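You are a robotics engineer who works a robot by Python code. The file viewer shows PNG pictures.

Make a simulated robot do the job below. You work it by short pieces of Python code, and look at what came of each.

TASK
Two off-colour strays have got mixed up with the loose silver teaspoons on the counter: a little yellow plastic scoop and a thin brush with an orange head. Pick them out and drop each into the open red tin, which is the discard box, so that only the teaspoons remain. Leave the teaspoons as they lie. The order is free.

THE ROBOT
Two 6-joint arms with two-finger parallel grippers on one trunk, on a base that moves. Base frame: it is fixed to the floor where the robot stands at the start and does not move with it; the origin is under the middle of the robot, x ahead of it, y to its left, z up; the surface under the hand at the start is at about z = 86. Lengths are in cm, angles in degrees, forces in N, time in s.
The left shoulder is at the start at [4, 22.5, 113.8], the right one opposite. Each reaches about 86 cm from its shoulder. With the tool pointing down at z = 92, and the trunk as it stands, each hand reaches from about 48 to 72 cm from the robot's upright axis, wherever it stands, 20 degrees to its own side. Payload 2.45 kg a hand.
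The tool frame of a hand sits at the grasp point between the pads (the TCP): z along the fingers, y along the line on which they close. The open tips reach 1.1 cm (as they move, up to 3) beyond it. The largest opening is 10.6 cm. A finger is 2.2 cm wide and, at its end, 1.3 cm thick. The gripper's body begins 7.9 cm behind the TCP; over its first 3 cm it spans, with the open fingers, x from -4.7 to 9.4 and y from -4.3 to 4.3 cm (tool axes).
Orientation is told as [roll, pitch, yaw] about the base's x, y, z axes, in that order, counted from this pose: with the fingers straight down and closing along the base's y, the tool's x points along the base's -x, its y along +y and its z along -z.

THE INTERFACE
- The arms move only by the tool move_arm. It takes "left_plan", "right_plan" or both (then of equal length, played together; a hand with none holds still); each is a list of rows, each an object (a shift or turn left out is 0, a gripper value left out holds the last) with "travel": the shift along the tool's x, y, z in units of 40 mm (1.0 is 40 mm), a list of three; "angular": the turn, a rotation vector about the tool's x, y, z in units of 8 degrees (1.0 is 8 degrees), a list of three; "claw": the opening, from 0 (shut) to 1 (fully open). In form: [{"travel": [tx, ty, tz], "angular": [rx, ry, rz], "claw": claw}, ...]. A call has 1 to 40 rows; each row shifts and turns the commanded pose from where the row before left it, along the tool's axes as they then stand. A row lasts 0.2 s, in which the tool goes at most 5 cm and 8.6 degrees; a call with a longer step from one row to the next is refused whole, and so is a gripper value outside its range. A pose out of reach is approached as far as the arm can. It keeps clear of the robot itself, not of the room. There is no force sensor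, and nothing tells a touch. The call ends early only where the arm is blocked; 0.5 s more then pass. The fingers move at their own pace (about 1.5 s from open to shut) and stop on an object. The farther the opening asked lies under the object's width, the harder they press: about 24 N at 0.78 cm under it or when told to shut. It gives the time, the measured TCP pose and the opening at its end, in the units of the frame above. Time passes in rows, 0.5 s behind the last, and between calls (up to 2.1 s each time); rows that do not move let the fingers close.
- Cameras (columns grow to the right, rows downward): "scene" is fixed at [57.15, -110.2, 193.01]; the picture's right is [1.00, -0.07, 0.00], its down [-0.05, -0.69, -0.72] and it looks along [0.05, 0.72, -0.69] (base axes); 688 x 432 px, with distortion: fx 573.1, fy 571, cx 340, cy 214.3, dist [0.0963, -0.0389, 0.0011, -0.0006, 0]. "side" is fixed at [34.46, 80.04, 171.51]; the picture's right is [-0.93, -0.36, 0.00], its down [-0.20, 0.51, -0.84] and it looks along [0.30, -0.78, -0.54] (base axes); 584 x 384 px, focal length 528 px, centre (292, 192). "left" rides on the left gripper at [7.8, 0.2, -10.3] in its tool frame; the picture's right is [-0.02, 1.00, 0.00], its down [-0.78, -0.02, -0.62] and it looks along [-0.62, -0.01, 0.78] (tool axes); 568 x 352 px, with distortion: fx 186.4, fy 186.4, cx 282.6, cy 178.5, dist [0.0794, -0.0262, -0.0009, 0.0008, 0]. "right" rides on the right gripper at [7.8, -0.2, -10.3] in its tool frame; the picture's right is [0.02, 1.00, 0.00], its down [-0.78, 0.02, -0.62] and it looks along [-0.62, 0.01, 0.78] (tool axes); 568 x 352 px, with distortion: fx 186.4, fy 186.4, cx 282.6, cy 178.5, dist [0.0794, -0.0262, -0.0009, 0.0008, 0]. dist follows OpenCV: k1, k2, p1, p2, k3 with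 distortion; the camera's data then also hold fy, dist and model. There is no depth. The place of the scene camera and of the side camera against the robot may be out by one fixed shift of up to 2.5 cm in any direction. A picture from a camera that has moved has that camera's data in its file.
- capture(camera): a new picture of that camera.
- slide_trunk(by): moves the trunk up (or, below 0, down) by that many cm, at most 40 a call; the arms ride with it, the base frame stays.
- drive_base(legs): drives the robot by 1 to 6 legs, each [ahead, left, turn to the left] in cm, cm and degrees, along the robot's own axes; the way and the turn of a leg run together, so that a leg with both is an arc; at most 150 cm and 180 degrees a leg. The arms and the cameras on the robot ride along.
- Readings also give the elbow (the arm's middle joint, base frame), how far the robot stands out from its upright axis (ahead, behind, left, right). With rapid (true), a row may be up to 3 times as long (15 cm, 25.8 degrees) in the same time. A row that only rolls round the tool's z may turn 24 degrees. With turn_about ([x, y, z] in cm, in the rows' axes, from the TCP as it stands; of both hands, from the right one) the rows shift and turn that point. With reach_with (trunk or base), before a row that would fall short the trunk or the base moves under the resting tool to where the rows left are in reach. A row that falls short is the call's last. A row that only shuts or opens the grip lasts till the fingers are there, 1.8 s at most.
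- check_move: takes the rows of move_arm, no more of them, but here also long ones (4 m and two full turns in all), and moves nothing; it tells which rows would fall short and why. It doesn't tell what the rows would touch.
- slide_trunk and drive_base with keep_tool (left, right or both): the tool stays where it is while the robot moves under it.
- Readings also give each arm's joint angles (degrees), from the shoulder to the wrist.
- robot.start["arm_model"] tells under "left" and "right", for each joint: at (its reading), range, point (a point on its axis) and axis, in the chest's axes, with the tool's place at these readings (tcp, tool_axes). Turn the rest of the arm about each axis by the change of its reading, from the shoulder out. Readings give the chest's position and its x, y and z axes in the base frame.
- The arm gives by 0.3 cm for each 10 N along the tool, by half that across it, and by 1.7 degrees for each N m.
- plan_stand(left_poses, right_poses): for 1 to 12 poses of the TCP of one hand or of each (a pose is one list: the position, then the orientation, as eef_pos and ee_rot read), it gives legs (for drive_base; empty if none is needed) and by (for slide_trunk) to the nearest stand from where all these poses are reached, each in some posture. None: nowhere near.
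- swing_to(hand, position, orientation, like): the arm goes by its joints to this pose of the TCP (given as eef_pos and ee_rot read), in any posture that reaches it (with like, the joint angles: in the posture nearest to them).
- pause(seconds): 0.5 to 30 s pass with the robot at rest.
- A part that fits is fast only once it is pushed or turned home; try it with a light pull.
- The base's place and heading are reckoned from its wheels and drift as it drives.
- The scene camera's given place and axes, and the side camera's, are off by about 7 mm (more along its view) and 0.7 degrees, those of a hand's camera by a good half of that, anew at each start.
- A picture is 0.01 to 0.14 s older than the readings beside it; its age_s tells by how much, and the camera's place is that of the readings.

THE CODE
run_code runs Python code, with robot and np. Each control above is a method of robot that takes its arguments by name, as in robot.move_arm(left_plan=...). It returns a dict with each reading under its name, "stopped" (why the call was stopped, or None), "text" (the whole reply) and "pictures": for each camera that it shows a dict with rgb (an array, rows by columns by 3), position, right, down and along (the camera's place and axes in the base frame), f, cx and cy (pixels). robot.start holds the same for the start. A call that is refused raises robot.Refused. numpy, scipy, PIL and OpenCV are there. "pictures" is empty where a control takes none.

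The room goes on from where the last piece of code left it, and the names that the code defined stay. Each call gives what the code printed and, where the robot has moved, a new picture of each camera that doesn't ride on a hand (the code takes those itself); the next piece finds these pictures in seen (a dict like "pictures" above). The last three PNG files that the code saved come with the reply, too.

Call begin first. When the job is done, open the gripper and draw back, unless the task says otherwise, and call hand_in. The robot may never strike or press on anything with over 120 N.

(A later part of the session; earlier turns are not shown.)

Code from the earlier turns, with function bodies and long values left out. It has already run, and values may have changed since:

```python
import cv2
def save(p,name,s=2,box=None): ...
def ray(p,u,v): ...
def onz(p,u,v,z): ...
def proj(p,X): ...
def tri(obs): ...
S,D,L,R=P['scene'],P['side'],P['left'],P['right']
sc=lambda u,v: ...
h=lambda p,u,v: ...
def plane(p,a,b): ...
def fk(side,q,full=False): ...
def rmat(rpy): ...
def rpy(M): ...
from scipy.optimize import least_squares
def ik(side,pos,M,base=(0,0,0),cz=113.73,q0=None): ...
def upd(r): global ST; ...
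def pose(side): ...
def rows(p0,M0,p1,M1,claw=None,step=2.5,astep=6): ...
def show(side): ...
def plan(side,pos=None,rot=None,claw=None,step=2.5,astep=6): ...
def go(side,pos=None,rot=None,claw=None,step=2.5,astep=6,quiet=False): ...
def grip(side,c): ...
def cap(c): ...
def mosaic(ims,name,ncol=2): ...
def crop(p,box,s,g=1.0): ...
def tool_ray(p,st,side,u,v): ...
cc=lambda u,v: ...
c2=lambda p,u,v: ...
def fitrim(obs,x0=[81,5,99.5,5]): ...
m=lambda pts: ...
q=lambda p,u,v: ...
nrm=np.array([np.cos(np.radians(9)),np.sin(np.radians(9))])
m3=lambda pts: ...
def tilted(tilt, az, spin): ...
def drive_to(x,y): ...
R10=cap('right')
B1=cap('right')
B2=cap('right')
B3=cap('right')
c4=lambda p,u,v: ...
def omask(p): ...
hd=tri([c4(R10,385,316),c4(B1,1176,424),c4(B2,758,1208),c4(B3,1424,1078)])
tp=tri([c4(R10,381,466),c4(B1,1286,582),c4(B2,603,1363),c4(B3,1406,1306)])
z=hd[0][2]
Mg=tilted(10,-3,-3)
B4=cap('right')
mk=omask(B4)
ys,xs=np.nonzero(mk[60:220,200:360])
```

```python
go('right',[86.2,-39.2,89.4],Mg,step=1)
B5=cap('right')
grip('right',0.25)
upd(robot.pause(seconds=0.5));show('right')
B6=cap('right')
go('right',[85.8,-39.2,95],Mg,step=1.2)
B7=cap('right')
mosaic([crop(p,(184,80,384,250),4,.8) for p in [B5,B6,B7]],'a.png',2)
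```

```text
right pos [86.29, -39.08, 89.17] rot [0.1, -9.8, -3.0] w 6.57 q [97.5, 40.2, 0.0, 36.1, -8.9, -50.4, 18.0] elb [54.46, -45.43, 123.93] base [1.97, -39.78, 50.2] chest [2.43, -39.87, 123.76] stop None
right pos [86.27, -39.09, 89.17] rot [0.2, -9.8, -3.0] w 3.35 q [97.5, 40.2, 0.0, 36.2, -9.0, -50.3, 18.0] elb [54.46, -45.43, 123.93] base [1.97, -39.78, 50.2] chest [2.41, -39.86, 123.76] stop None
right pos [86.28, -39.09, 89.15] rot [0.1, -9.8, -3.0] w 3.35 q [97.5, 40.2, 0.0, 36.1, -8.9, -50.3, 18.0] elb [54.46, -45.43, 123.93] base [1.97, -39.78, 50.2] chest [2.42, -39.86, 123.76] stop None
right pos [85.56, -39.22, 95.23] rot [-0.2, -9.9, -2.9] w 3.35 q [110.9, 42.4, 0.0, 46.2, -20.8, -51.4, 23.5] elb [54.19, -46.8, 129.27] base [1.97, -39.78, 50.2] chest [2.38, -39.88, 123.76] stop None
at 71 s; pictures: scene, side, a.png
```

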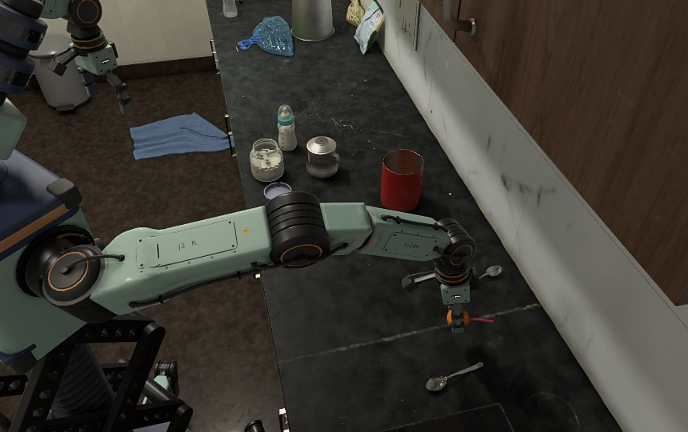

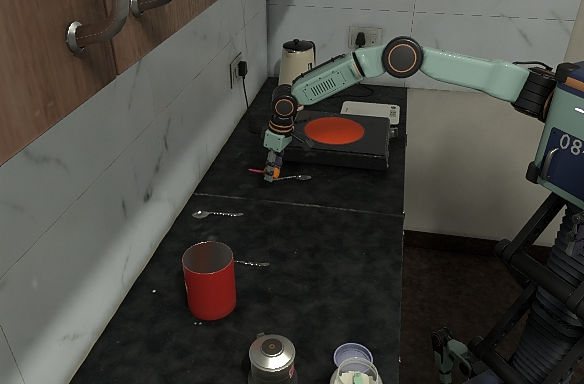

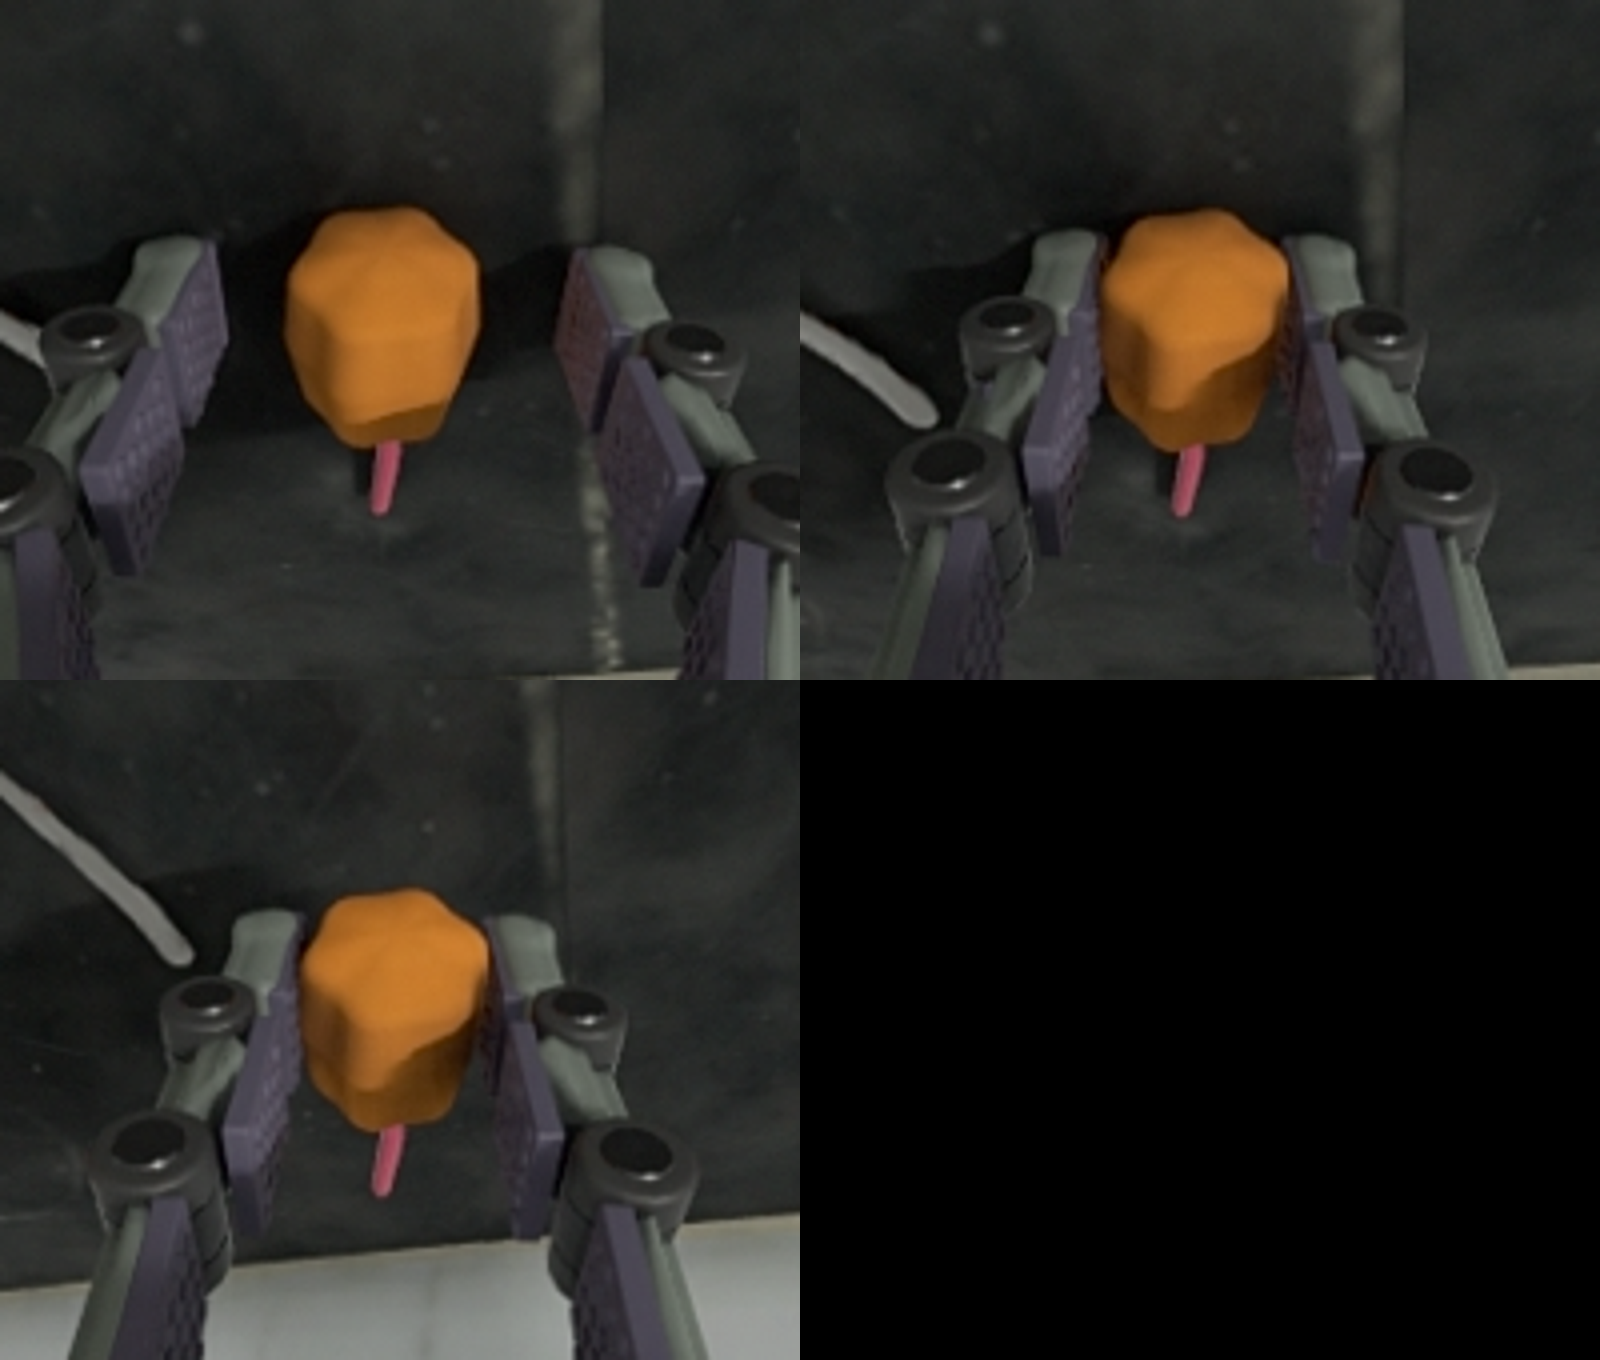

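```python
Tg=np.array([86.28,-39.09,89.15]);Mg_=rmat([0.1,-9.8,-3])
hT=Mg_.T@(np.array([86.4,-39.2,87.6])-Tg);tT=Mg_.T@(np.array([94.3,-39.65,86.4])-Tg);print(hT,tT)
go('right',[80,-38,114],tilted(12,0,0))
for b in [(-4.65,6),(-3.9,1),(-3.1,-4)]:
  for tilt in [35,45]:
    for spin in [170,189]:
        M=tilted(tilt,9,spin)
        for z in [100.5,109]:
            T=np.array([81,6.6,z])-M@hT
            qq,e=ik('right',T,M,(b[0],b[1],50.1),cz=123.7,q0=[140,45,0,70,-60,-30,-120])
            print(b,tilt,spin,z,qq.round(0),round(e,1),'stem',M@(tT-hT))
```

```text
[ 0.14 -0.11  1.55] [-7.45 -0.15  4.08]
right pos [80.04, -37.99, 113.73] rot [-0.1, -12.2, -0.2] w 3.35 q [148.3, 44.9, 0.0, 69.8, -46.6, -63.8, 38.6] elb [49.26, -54.71, 141.83] base [1.97, -39.78, 50.2] chest [2.49, -39.83, 123.74] stop None
(-4.65, 6) 35 170 100.5 [ 137.   54.    0.   78.  -82.  -28. -104.] 0.0 stem [-4.76  1.79 -6.18]
(-4.65, 6) 35 170 109 [ 149.   54.    0.   78.  -76.  -39. -113.] 0.0 stem [-4.76  1.79 -6.18]
(-4.65, 6) 35 189 100.5 [ 137.   54.    0.   78.  -82.  -28. -123.] 0.0 stem [-4.72 -0.71 -6.43]
(-4.65, 6) 35 189 109 [ 149.   54.    0.   78.  -76.  -39. -132.] 0.0 stem [-4.72 -0.71 -6.43]
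(-4.65, 6) 45 170 100.5 [ 140.   58.    0.   86. -120.  -28.  -72.] 0.0 stem [-3.63  1.97 -6.86]
(-4.65, 6) 45 170 109 [ 154.   60.    0.   88. -106.  -37.  -91.] 0.0 stem [-3.63  1.97 -6.86]
(-4.65, 6) 45 189 100.5 [ 140.   58.    0.   86. -119.  -28.  -91.] 0.0 stem [-3.54 -0.52 -7.16]
(-4.65, 6) 45 189 109 [ 154.   60.    0.   88. -106.  -37. -110.] 0.0 stem [-3.54 -0.52 -7.16]
(-3.9, 1) 35 170 100.5 [ 132.   45.    0.   76.  -76.  -26. -100.] 0.0 stem [-4.76  1.79 -6.18]
(-3.9, 1) 35 170 109 [ 143.   45.    0.   76.  -69.  -36. -110.] 0.0 stem [-4.76  1.79 -6.18]
(-3.9, 1) 35 189 100.5 [ 132.   45.    0.   76.  -76.  -26. -119.] 0.0 stem [-4.72 -0.71 -6.43]
(-3.9, 1) 35 189 109 [ 143.   45.    0.   76.  -69.  -36. -129.] 0.0 stem [-4.72 -0.71 -6.43]
(-3.9, 1) 45 170 100.5 [ 134.   48.    0.   85. -117.  -26.  -63.] 0.0 stem [-3.63  1.97 -6.86]
(-3.9, 1) 45 170 109 [ 146.   49.    0.   86. -101.  -32.  -83.] 0.0 stem [-3.63  1.97 -6.86]
(-3.9, 1) 45 189 100.5 [ 134.   48.    0.   85. -117.  -26.  -82.] 0.0 stem [-3.54 -0.52 -7.16]
(-3.9, 1) 45 189 109 [ 146.   49.    0.   86. -101.  -32. -102.] 0.0 stem [-3.54 -0.52 -7.16]
(-3.1, -4) 35 170 100.5 [127.  37.   0.  74. -68. -25. -99.] 0.0 stem [-4.76  1.79 -6.18]
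(-3.1, -4) 35 170 109 [ 137.   37.    0.   74.  -61.  -34. -109.] 0.0 stem [-4.76  1.79 -6.18]
(-3.1, -4) 35 189 100.5 [ 127.   37.    0.   74.  -68.  -25. -118.] 0.0 stem [-4.72 -0.71 -6.43]
(-3.1, -4) 35 189 109 [ 137.   37.    0.   74.  -61.  -34. -128.] 0.0 stem [-4.72 -0.71 -6.43]
(-3.1, -4) 45 170 100.5 [ 129.   38.    0.   82. -111.  -24.  -58.] 0.0 stem [-3.63  1.97 -6.86]
(-3.1, -4) 45 170 109 [140.  39.   0.  84. -94. -29. -79.] 0.0 stem [-3.63  1.97 -6.86]
(-3.1, -4) 45 189 100.5 [ 129.   38.    0.   82. -111.  -24.  -77.] 0.0 stem [-3.54 -0.52 -7.16]
(-3.1, -4) 45 189 109 [140.  39.   0.  84. -94. -29. -98.] 0.0 stem [-3.54 -0.52 -7.16]
at 73 s; pictures: scene, side
```

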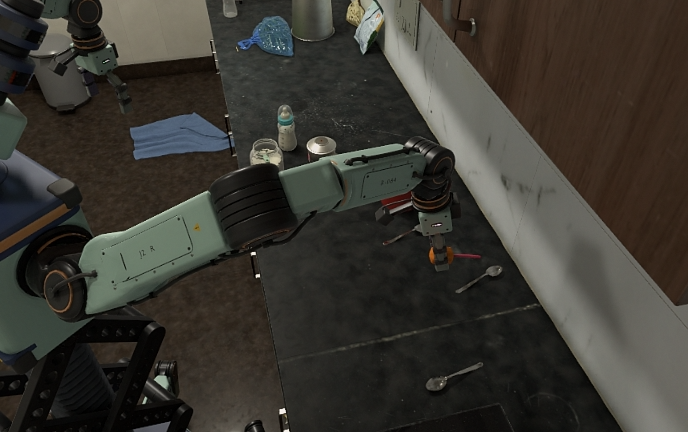

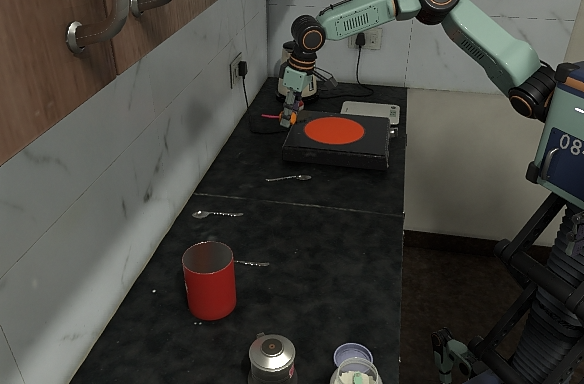

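```python
drive_to(-3.9,1.0)
E1=cap('right')
T=pose('right')[0]
print(robot.check_move(right_plan=plan('right',[76,5,114],tilted(18,9,95),astep=8))['text'])
go('right',[76,5,114],tilted(18,9,95),astep=7);E2=cap('right')
Md=tilted(42,9,185)
print(robot.check_move(right_plan=plan('right',[79,6,113],Md))['text'])
go('right',[79,6,113],Md,astep=5);E3=cap('right')
mosaic([crop(p,(134,0,434,280),3,.7) for p in [E1,E2,E3]],'a.png',2)
```

```text
time_s: 79.0
left_eef_pos: [4.43, 48.77, 119.88]
left_ee_rot: [0.1, -0.1, 50.3]
left_grip_width: 10.62
left_joint angles: [168.9, 3.5, 0.0, 109.2, -4.0, -59.8, 1.3]
left_elbow: [-14.23, 26.86, 154.86]
right_eef_pos: [73.88, 2.88, 113.67]
right_ee_rot: [-0.1, -12.2, -0.3]
right_grip_width: 3.35
right_joint angles: [148.1, 44.7, 0.0, 69.5, -46.3, -63.8, 38.4]
right_elbow: [42.9, -13.3, 141.55]
trunk travel left (down, up): [-34.9, 15.6]
robot x, y, heading: [-3.71, 1.28, 50.3]
stands out: [54.6, 33.2, 39.0, 61.8]
chest position: [-3.94, 1.15, 123.63]
chest axes: [[0.6404, 0.7681, -0.0013], [-0.7681, 0.6404, 0.0003], [0.001, 0.0008, 1.0]]
every row is in reach
right pos [75.74, 4.95, 114.22] rot [-17.8, -1.4, 95.2] w 3.35 q [146.4, 43.2, 0.0, 68.5, -45.6, -57.1, -56.1] elb [43.12, -12.29, 141.75] base [-3.72, 1.31, 50.3] chest [-4.03, 1.17, 123.68] stop None
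every row is in reach
right pos [79.01, 5.99, 112.93] rot [-4.0, 42.0, -176.6] w 3.35 q [151.3, 49.2, 0.0, 85.6, -90.3, -36.5, -109.5] elb [42.92, -16.02, 141.11] base [-3.72, 1.31, 50.3] chest [-4.06, 1.14, 123.68] stop None
at 87 s; pictures: scene, side, a.png
```

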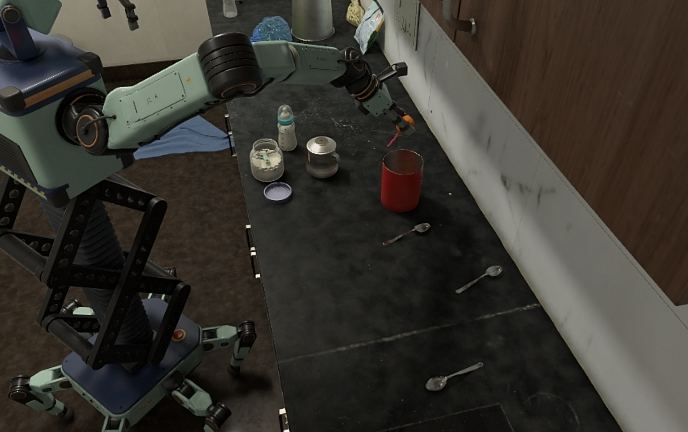

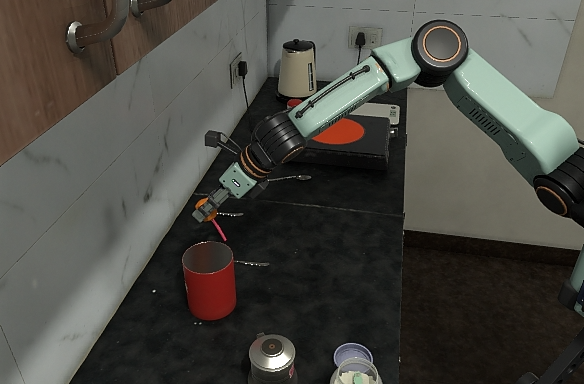

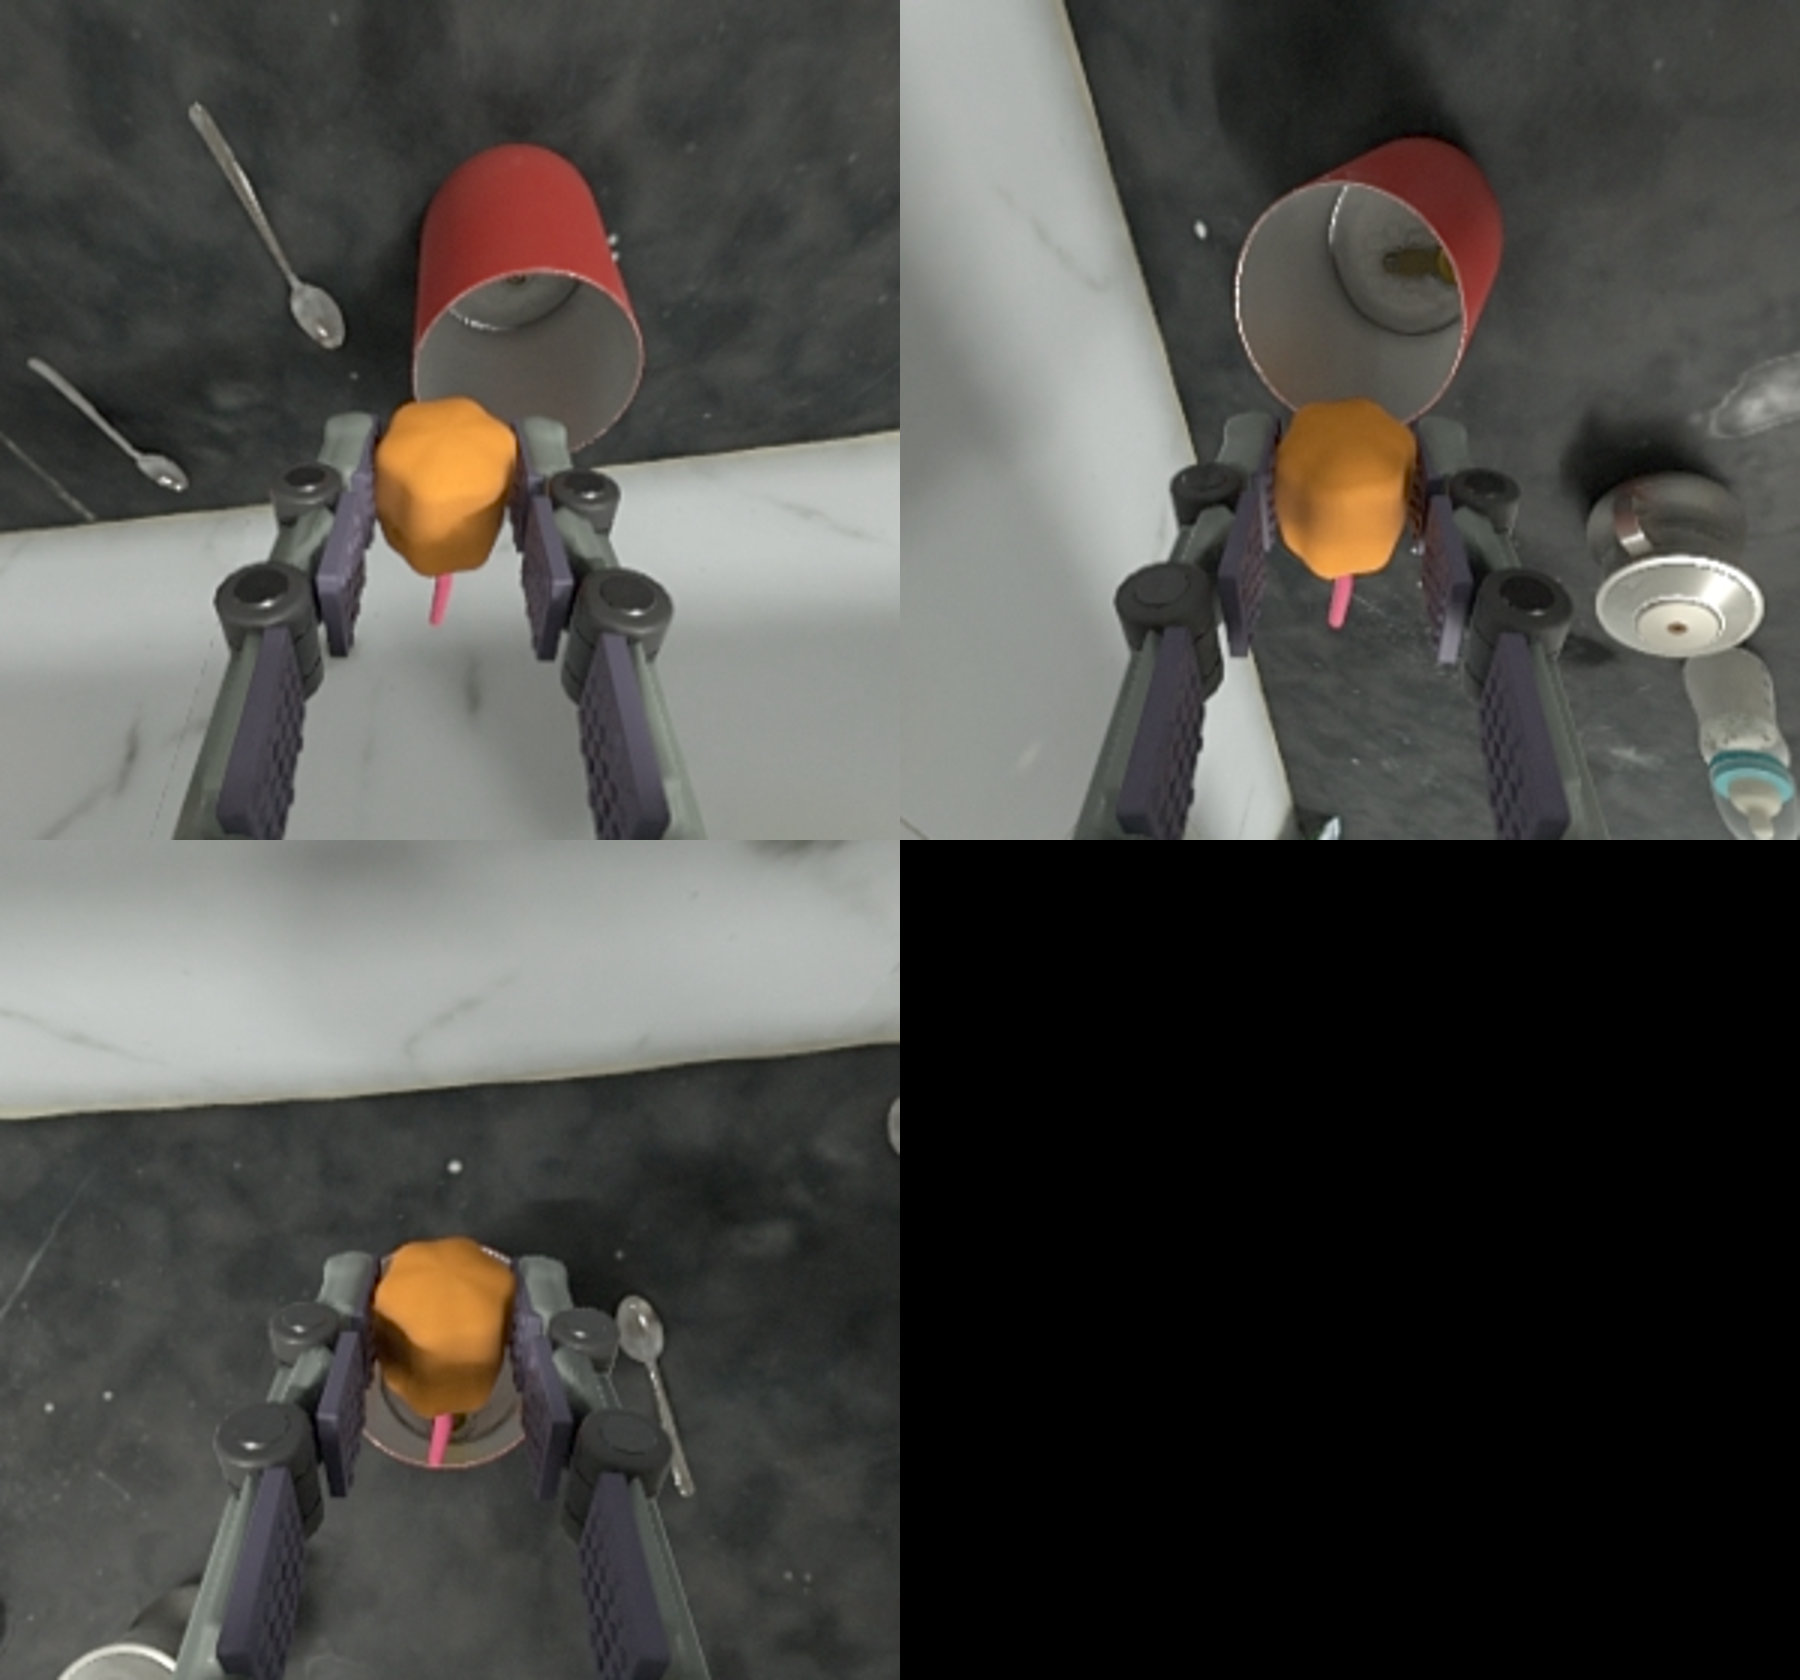

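```python
m5=lambda pts:[(134+(u%900)/3-.33,(v%840)/3-.33) for u,v in pts]
obs=[(E1,m5([(414,375),(450,302),(540,270),(615,297),(643,355),(600,435)])),(E2,m5([(1236,295),(1270,207),(1345,181),(1430,230),(1466,320),(1430,408),(1275,398)])),(E3,m5([(370,1438),(445,1467),(515,1444),(495,1252)]))]
x,e=fitrim(obs);print(x,e)
for o in obs[:2]:
    pts=np.array([onz(o[0],u,v,99.5)[:2] for u,v in o[1]])
    r=least_squares(lambda c:np.linalg.norm(pts-c[:2],axis=1)-c[2],[80,6,5]);print(r.x)
TIN=x
dirn=np.array([nrm[0],nrm[1],0])
Hc=np.array([x[0],x[1],0])+dirn*0.9
T1=Hc+[0,0,105.5]-Md@hT
print(T1,'tip',T1+Md@tT)
go('right',T1+[0,0,5],Md,step=1.5)
go('right',T1,Md,step=1.2)
E4=cap('right');S2=cap('scene');D2=cap('side')
mosaic([crop(E4,(134,60,434,280),3,.7),crop(S2,(350,110,450,183),9,.7),crop(D2,(160,205,260,278),9,.7)],'a.png',2)
```

```text
[80.73  6.77 98.34  5.6 ] [0.41 0.59 0.18 0.34 0.05 0.77 0.15 0.74 0.35 1.02 0.04 0.2  0.98 0.11
 0.08 0.05 0.58]
[79.82  6.54  5.26]
[80.46  6.38  5.39]
[ 80.51   6.63 106.55] tip [77.65  6.85 98.55]
right pos [80.44, 6.73, 111.44] rot [-3.4, 41.9, -176.2] w 3.35 q [145.6, 46.5, 0.0, 81.0, -86.0, -33.0, -111.3] elb [43.95, -13.39, 140.24] base [-3.72, 1.3, 50.3] chest [-4.05, 1.18, 123.8] stop None
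right pos [80.66, 6.66, 106.64] rot [-3.2, 41.9, -176.1] w 3.35 q [139.6, 47.0, 0.0, 81.3, -93.2, -28.5, -102.8] elb [44.68, -12.5, 138.65] base [-3.72, 1.31, 50.3] chest [-4.01, 1.17, 123.64] stop None
at 89 s; pictures: scene, side, a.png
```

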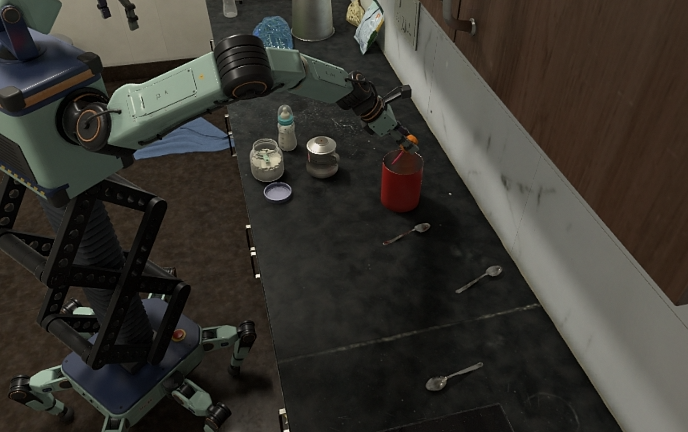

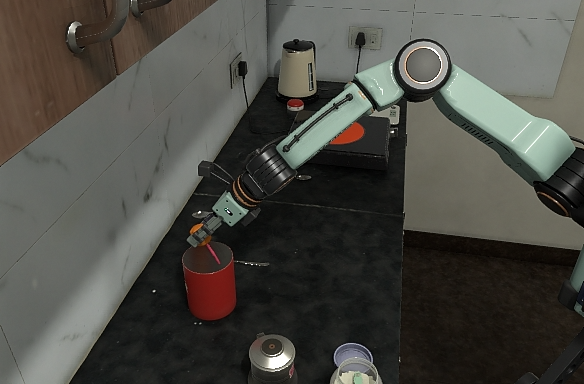

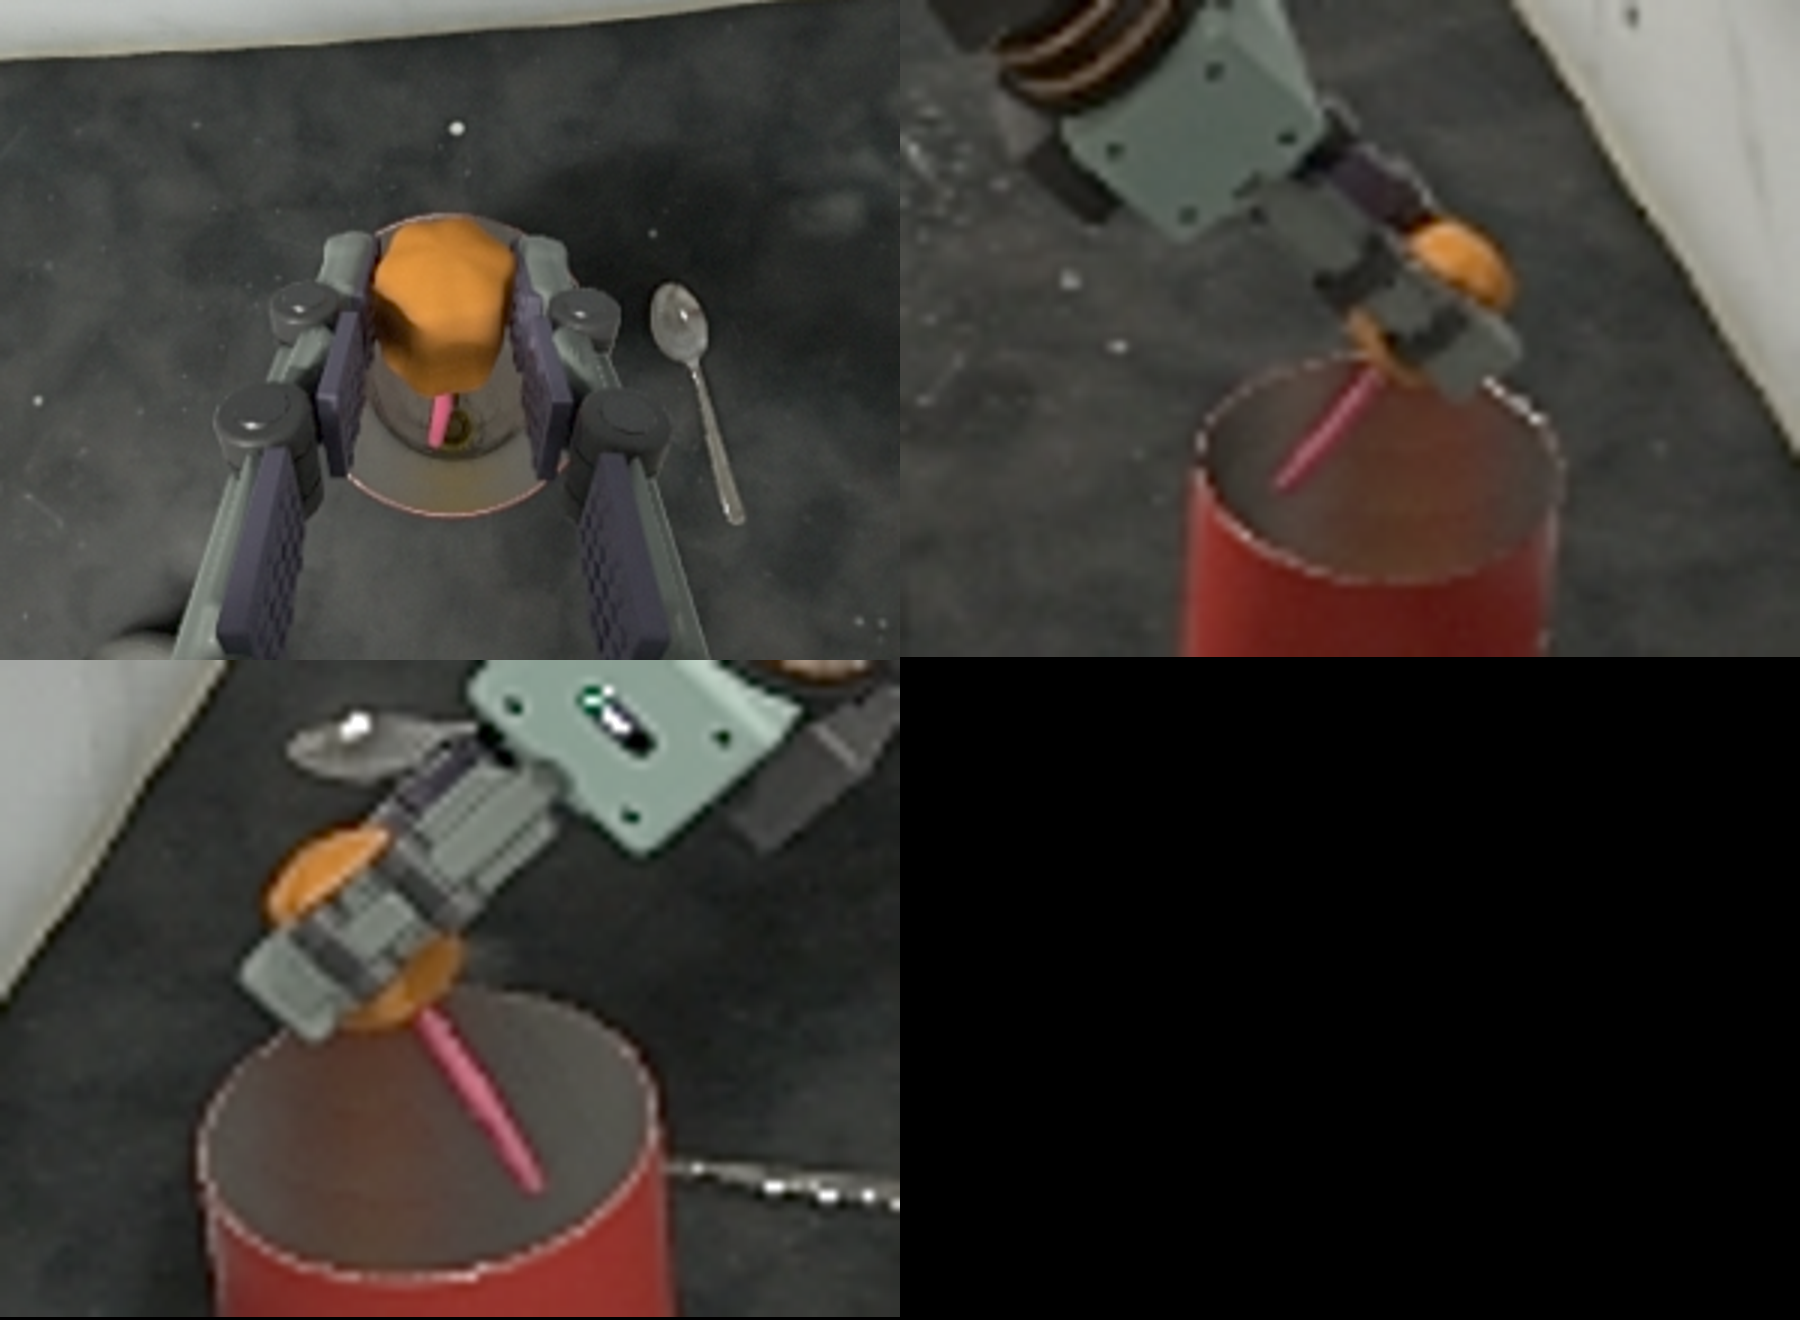

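```python
go('right',[79.7,6.5,101.4],Md,step=1.0)
E5=cap('right');S2=cap('scene');D2=cap('side')
mosaic([crop(E5,(134,60,434,280),3,.7),crop(S2,(350,120,450,193),9,.7),crop(D2,(160,215,260,288),9,.7)],'a.png',2)
```

```text
right pos [79.55, 6.21, 101.4] rot [-4.1, 41.9, -176.7] w 3.35 q [133.9, 47.6, 0.0, 83.3, -106.4, -24.9, -87.8] elb [45.84, -11.66, 136.74] base [-3.72, 1.31, 50.3] chest [-4.03, 1.13, 123.64] stop None
at 91 s; pictures: scene, side, a.png
```

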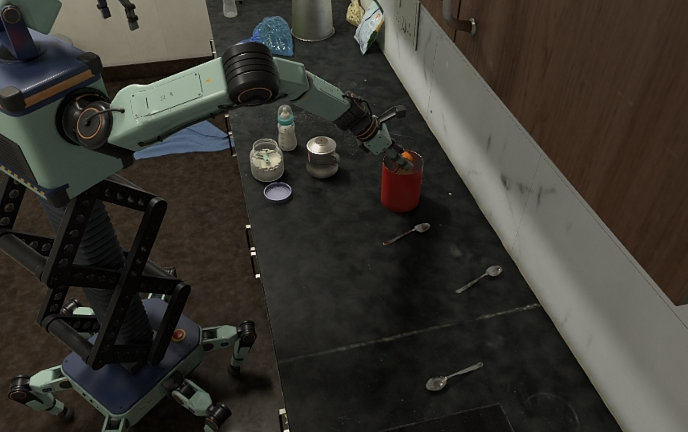

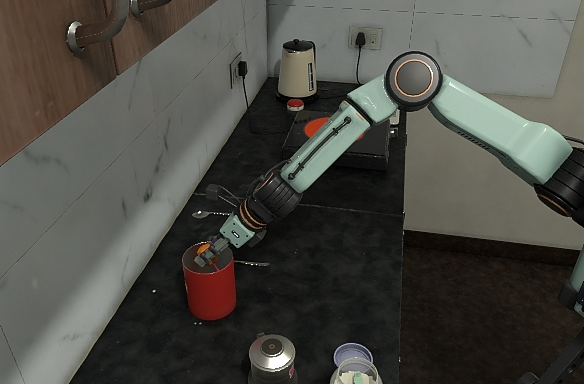

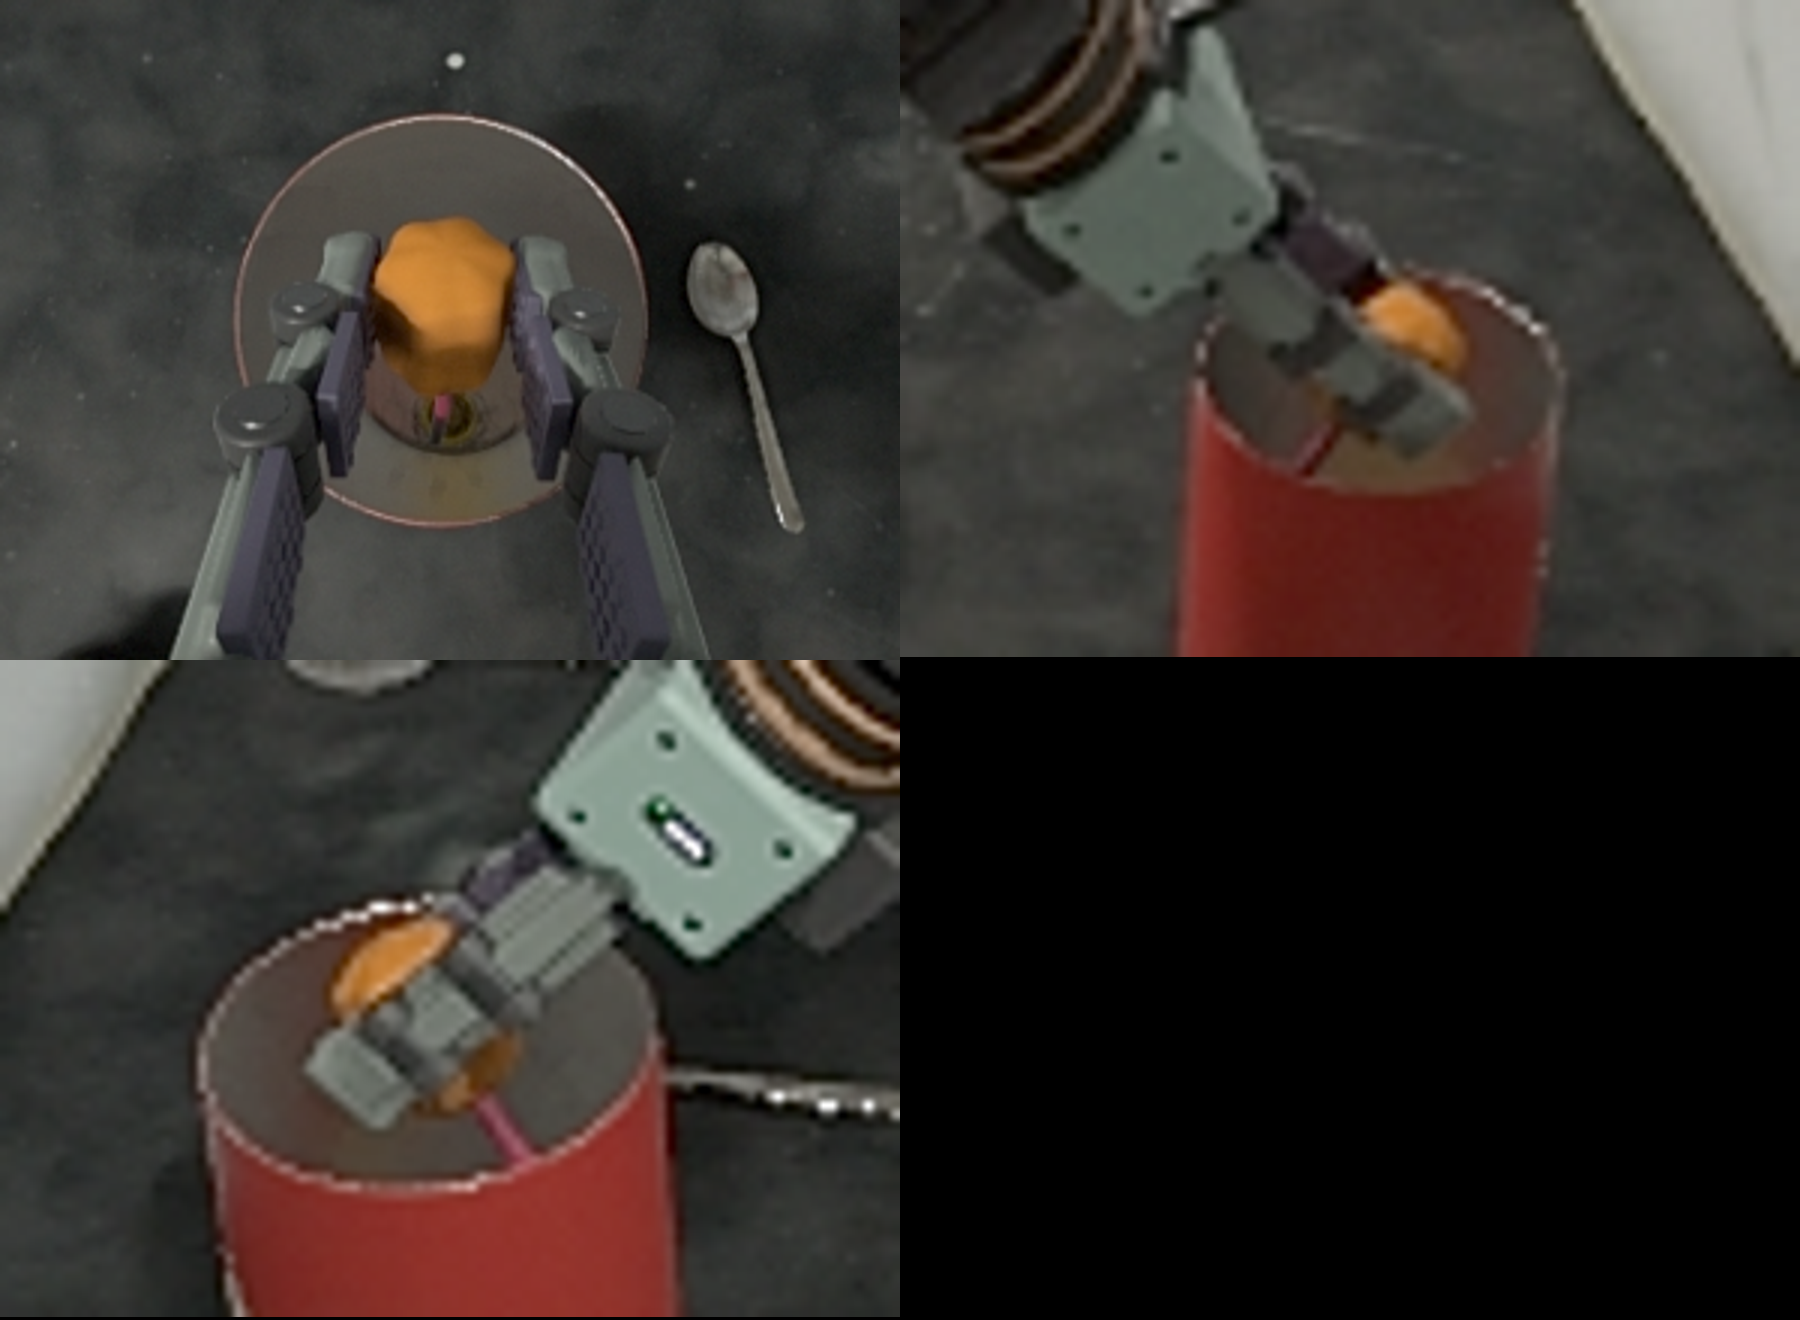

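```python
grip('right',0.47)
upd(robot.pause(seconds=1.0))
F1=cap('right')
go('right',[78,6,110],Md,step=1.5)
grip('right',1.0)
F2=cap('right')
mosaic([crop(p,(184,80,384,250),4.5,.6) for p in [F1,F2]],'a.png',2)
```

```text
right pos [79.53, 6.22, 101.4] rot [-4.0, 41.9, -176.6] w 5.0 q [133.9, 47.7, 0.0, 83.4, -106.5, -25.0, -87.8] elb [45.84, -11.66, 136.74] base [-3.72, 1.31, 50.3] chest [-4.02, 1.15, 123.64] stop None
right pos [78.07, 6.1, 110.02] rot [-3.3, 41.8, -176.2] w 5.0 q [149.5, 50.1, 0.0, 88.6, -97.0, -35.7, -102.6] elb [43.44, -16.09, 140.03] base [-3.72, 1.31, 50.3] chest [-3.99, 1.17, 123.64] stop None
right pos [78.04, 6.1, 110.05] rot [-3.4, 42.0, -176.2] w 10.59 q [149.5, 50.0, 0.0, 88.6, -97.0, -35.7, -102.6] elb [43.44, -16.09, 140.03] base [-3.72, 1.31, 50.3] chest [-4.02, 1.16, 123.64] stop None
at 96 s; pictures: scene, side, a.png
```

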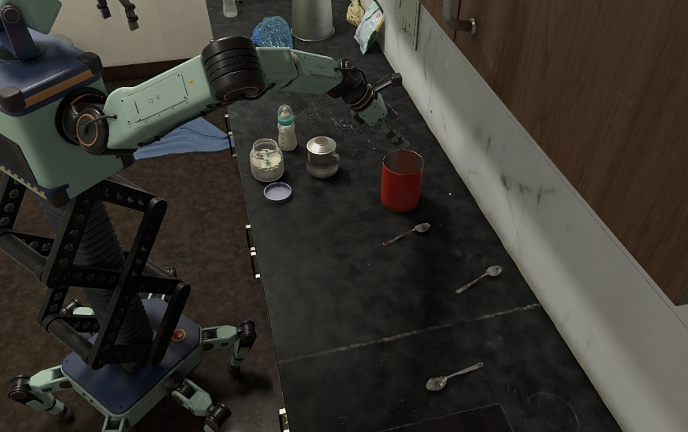

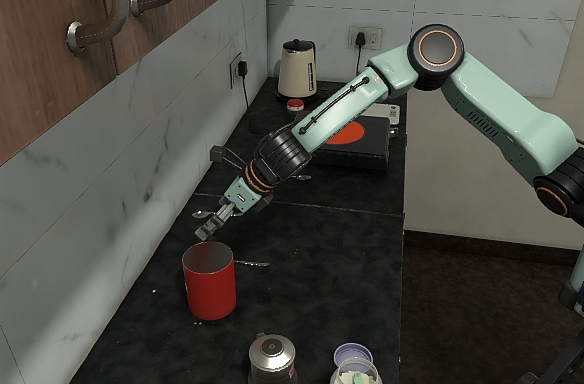

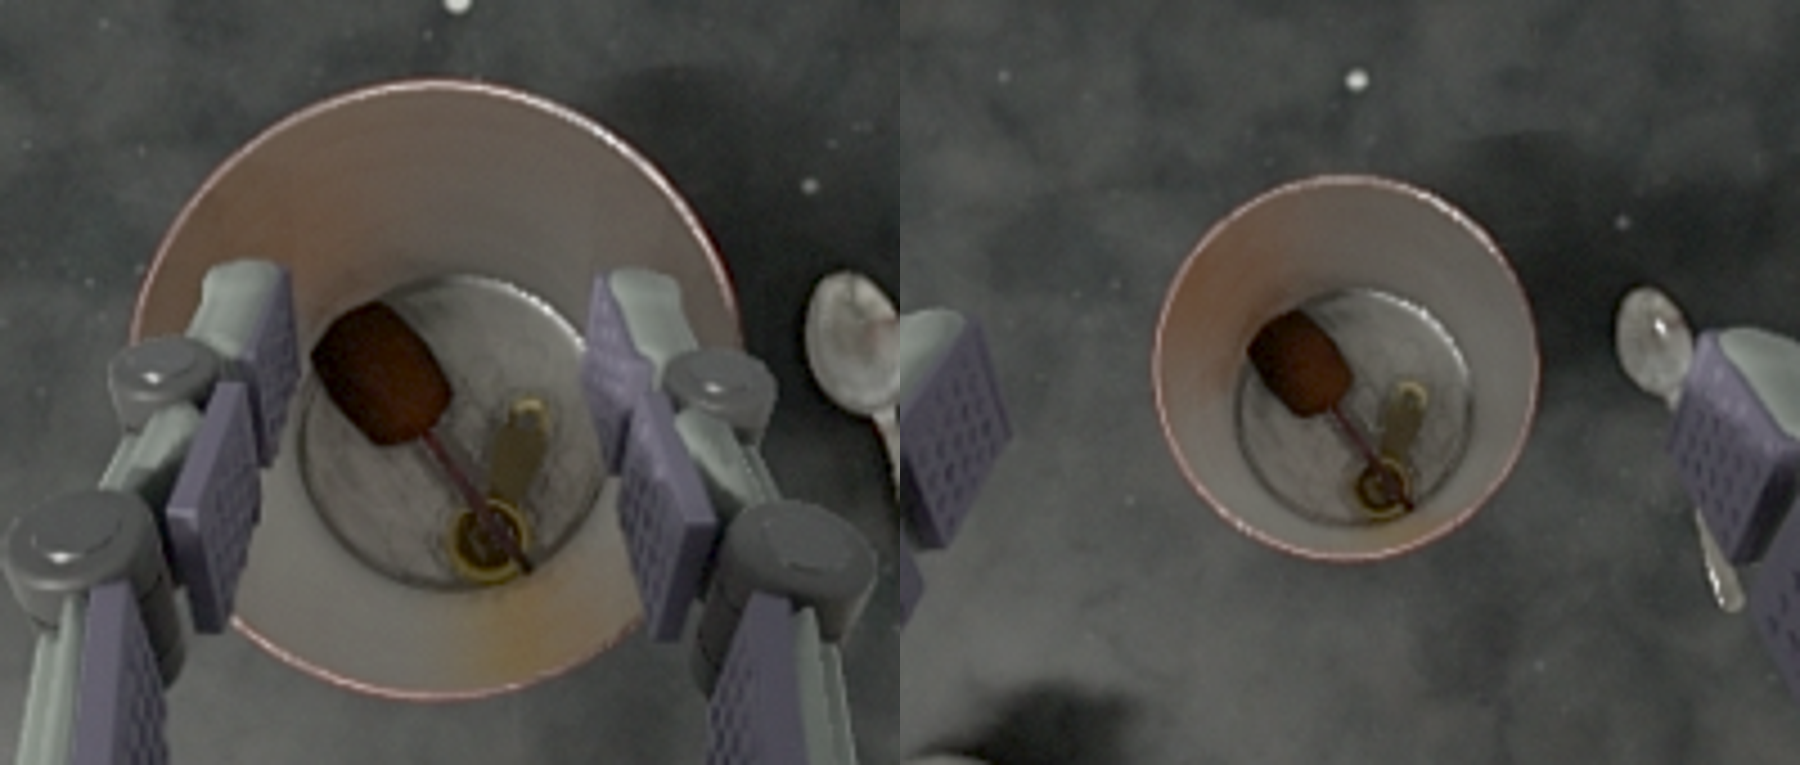

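```python
go('right',[74,6,115],tilted(15,9,110),astep=6)
print(robot.check_move(right_plan=plan('right',[56,14,116],[0,0,30]))['text'])
go('right',[56,14,116],[0,0,30],astep=6)
S3=cap('scene');D3=cap('side')
mosaic([crop(p,(230,90,560,420),2.7,.8) for p in [S,S3]],'a.png',2)
```

```text
right pos [73.93, 6.12, 115.02] rot [-14.6, 2.7, 109.8] w 10.59 q [146.6, 41.0, 0.0, 68.7, -42.3, -60.4, -71.4] elb [42.36, -11.43, 142.39] base [-3.72, 1.31, 50.3] chest [-4.03, 1.12, 123.64] stop None
every row is in reach
right pos [56.13, 14.07, 116.01] rot [0.0, 0.2, 29.8] w 10.59 q [155.1, 26.2, 0.0, 90.7, -26.3, -64.6, 20.7] elb [36.05, -7.46, 148.87] base [-3.71, 1.31, 50.3] chest [-4.01, 1.16, 123.64] stop None
at 103 s; pictures: scene, side, a.png
```

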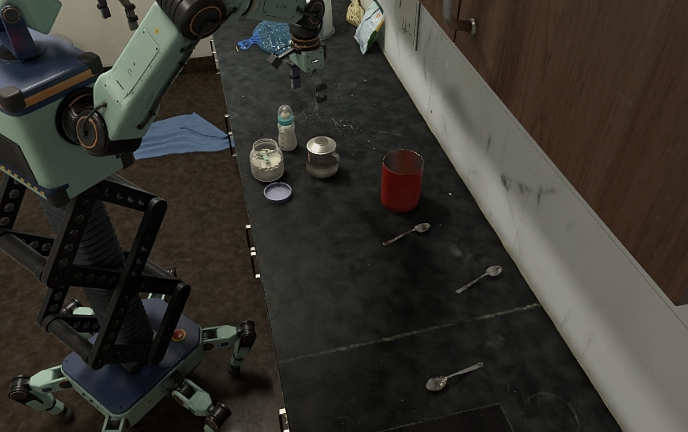

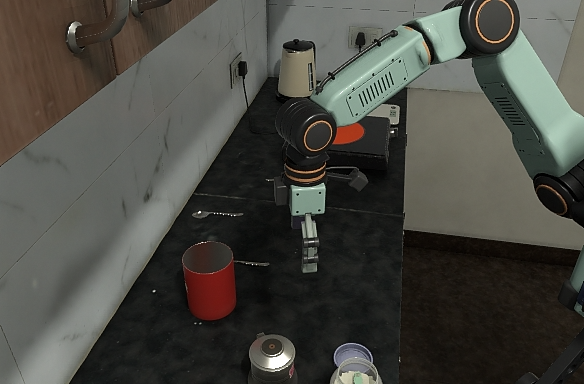

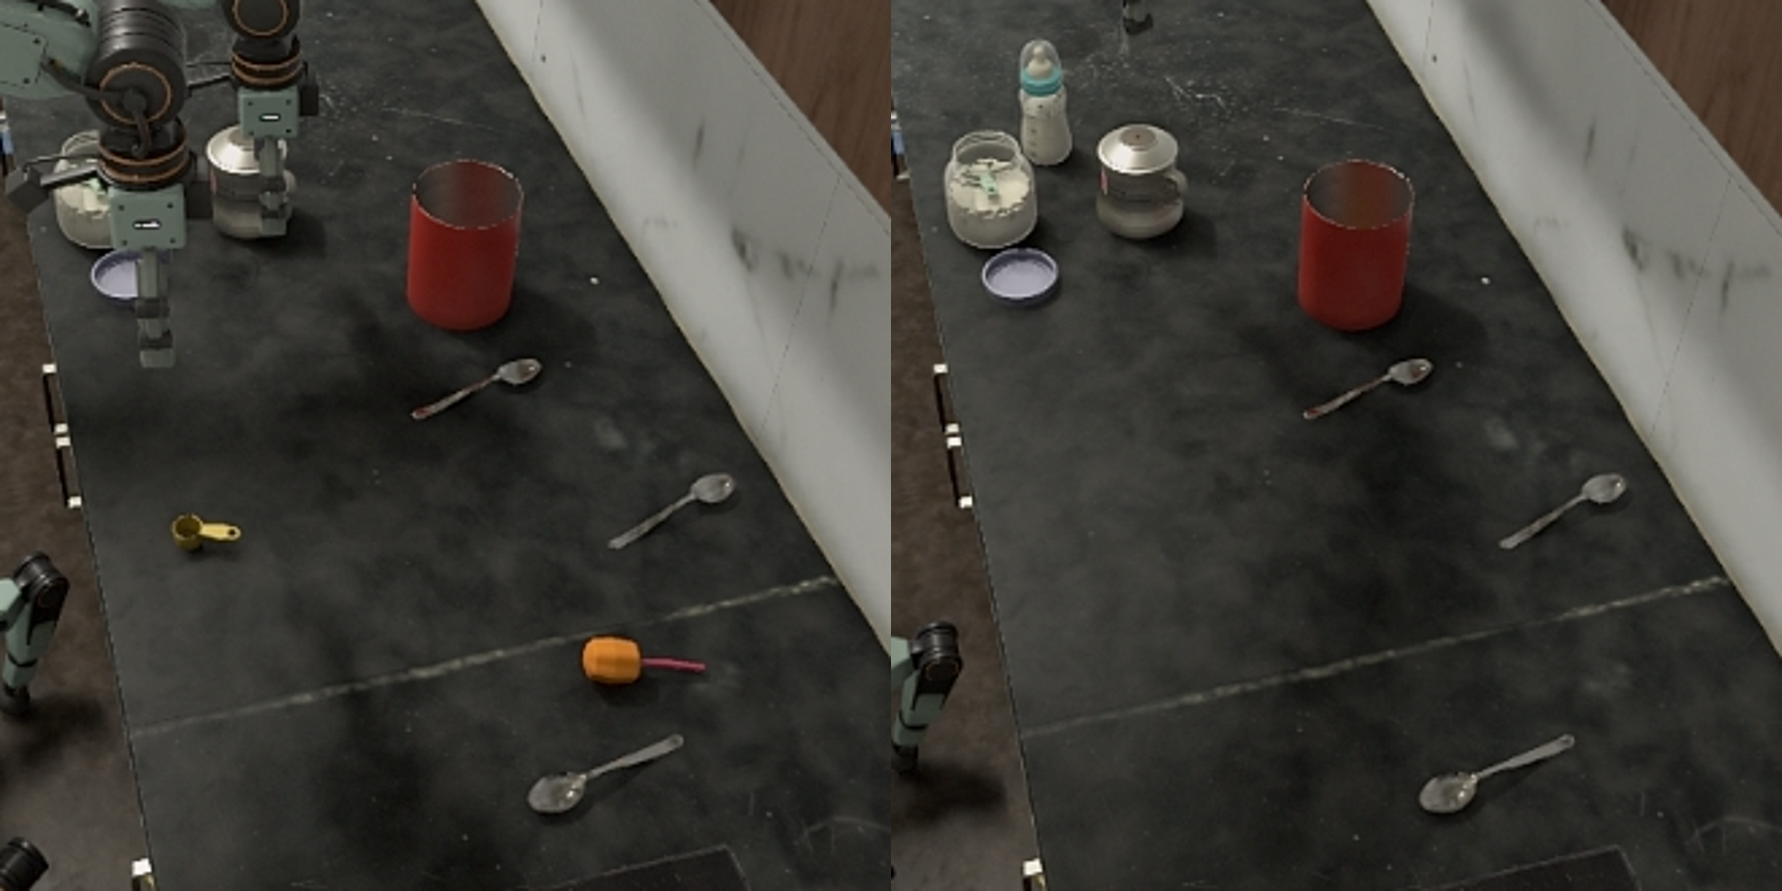

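Request:
hand_in()

```text
Handed in.
```

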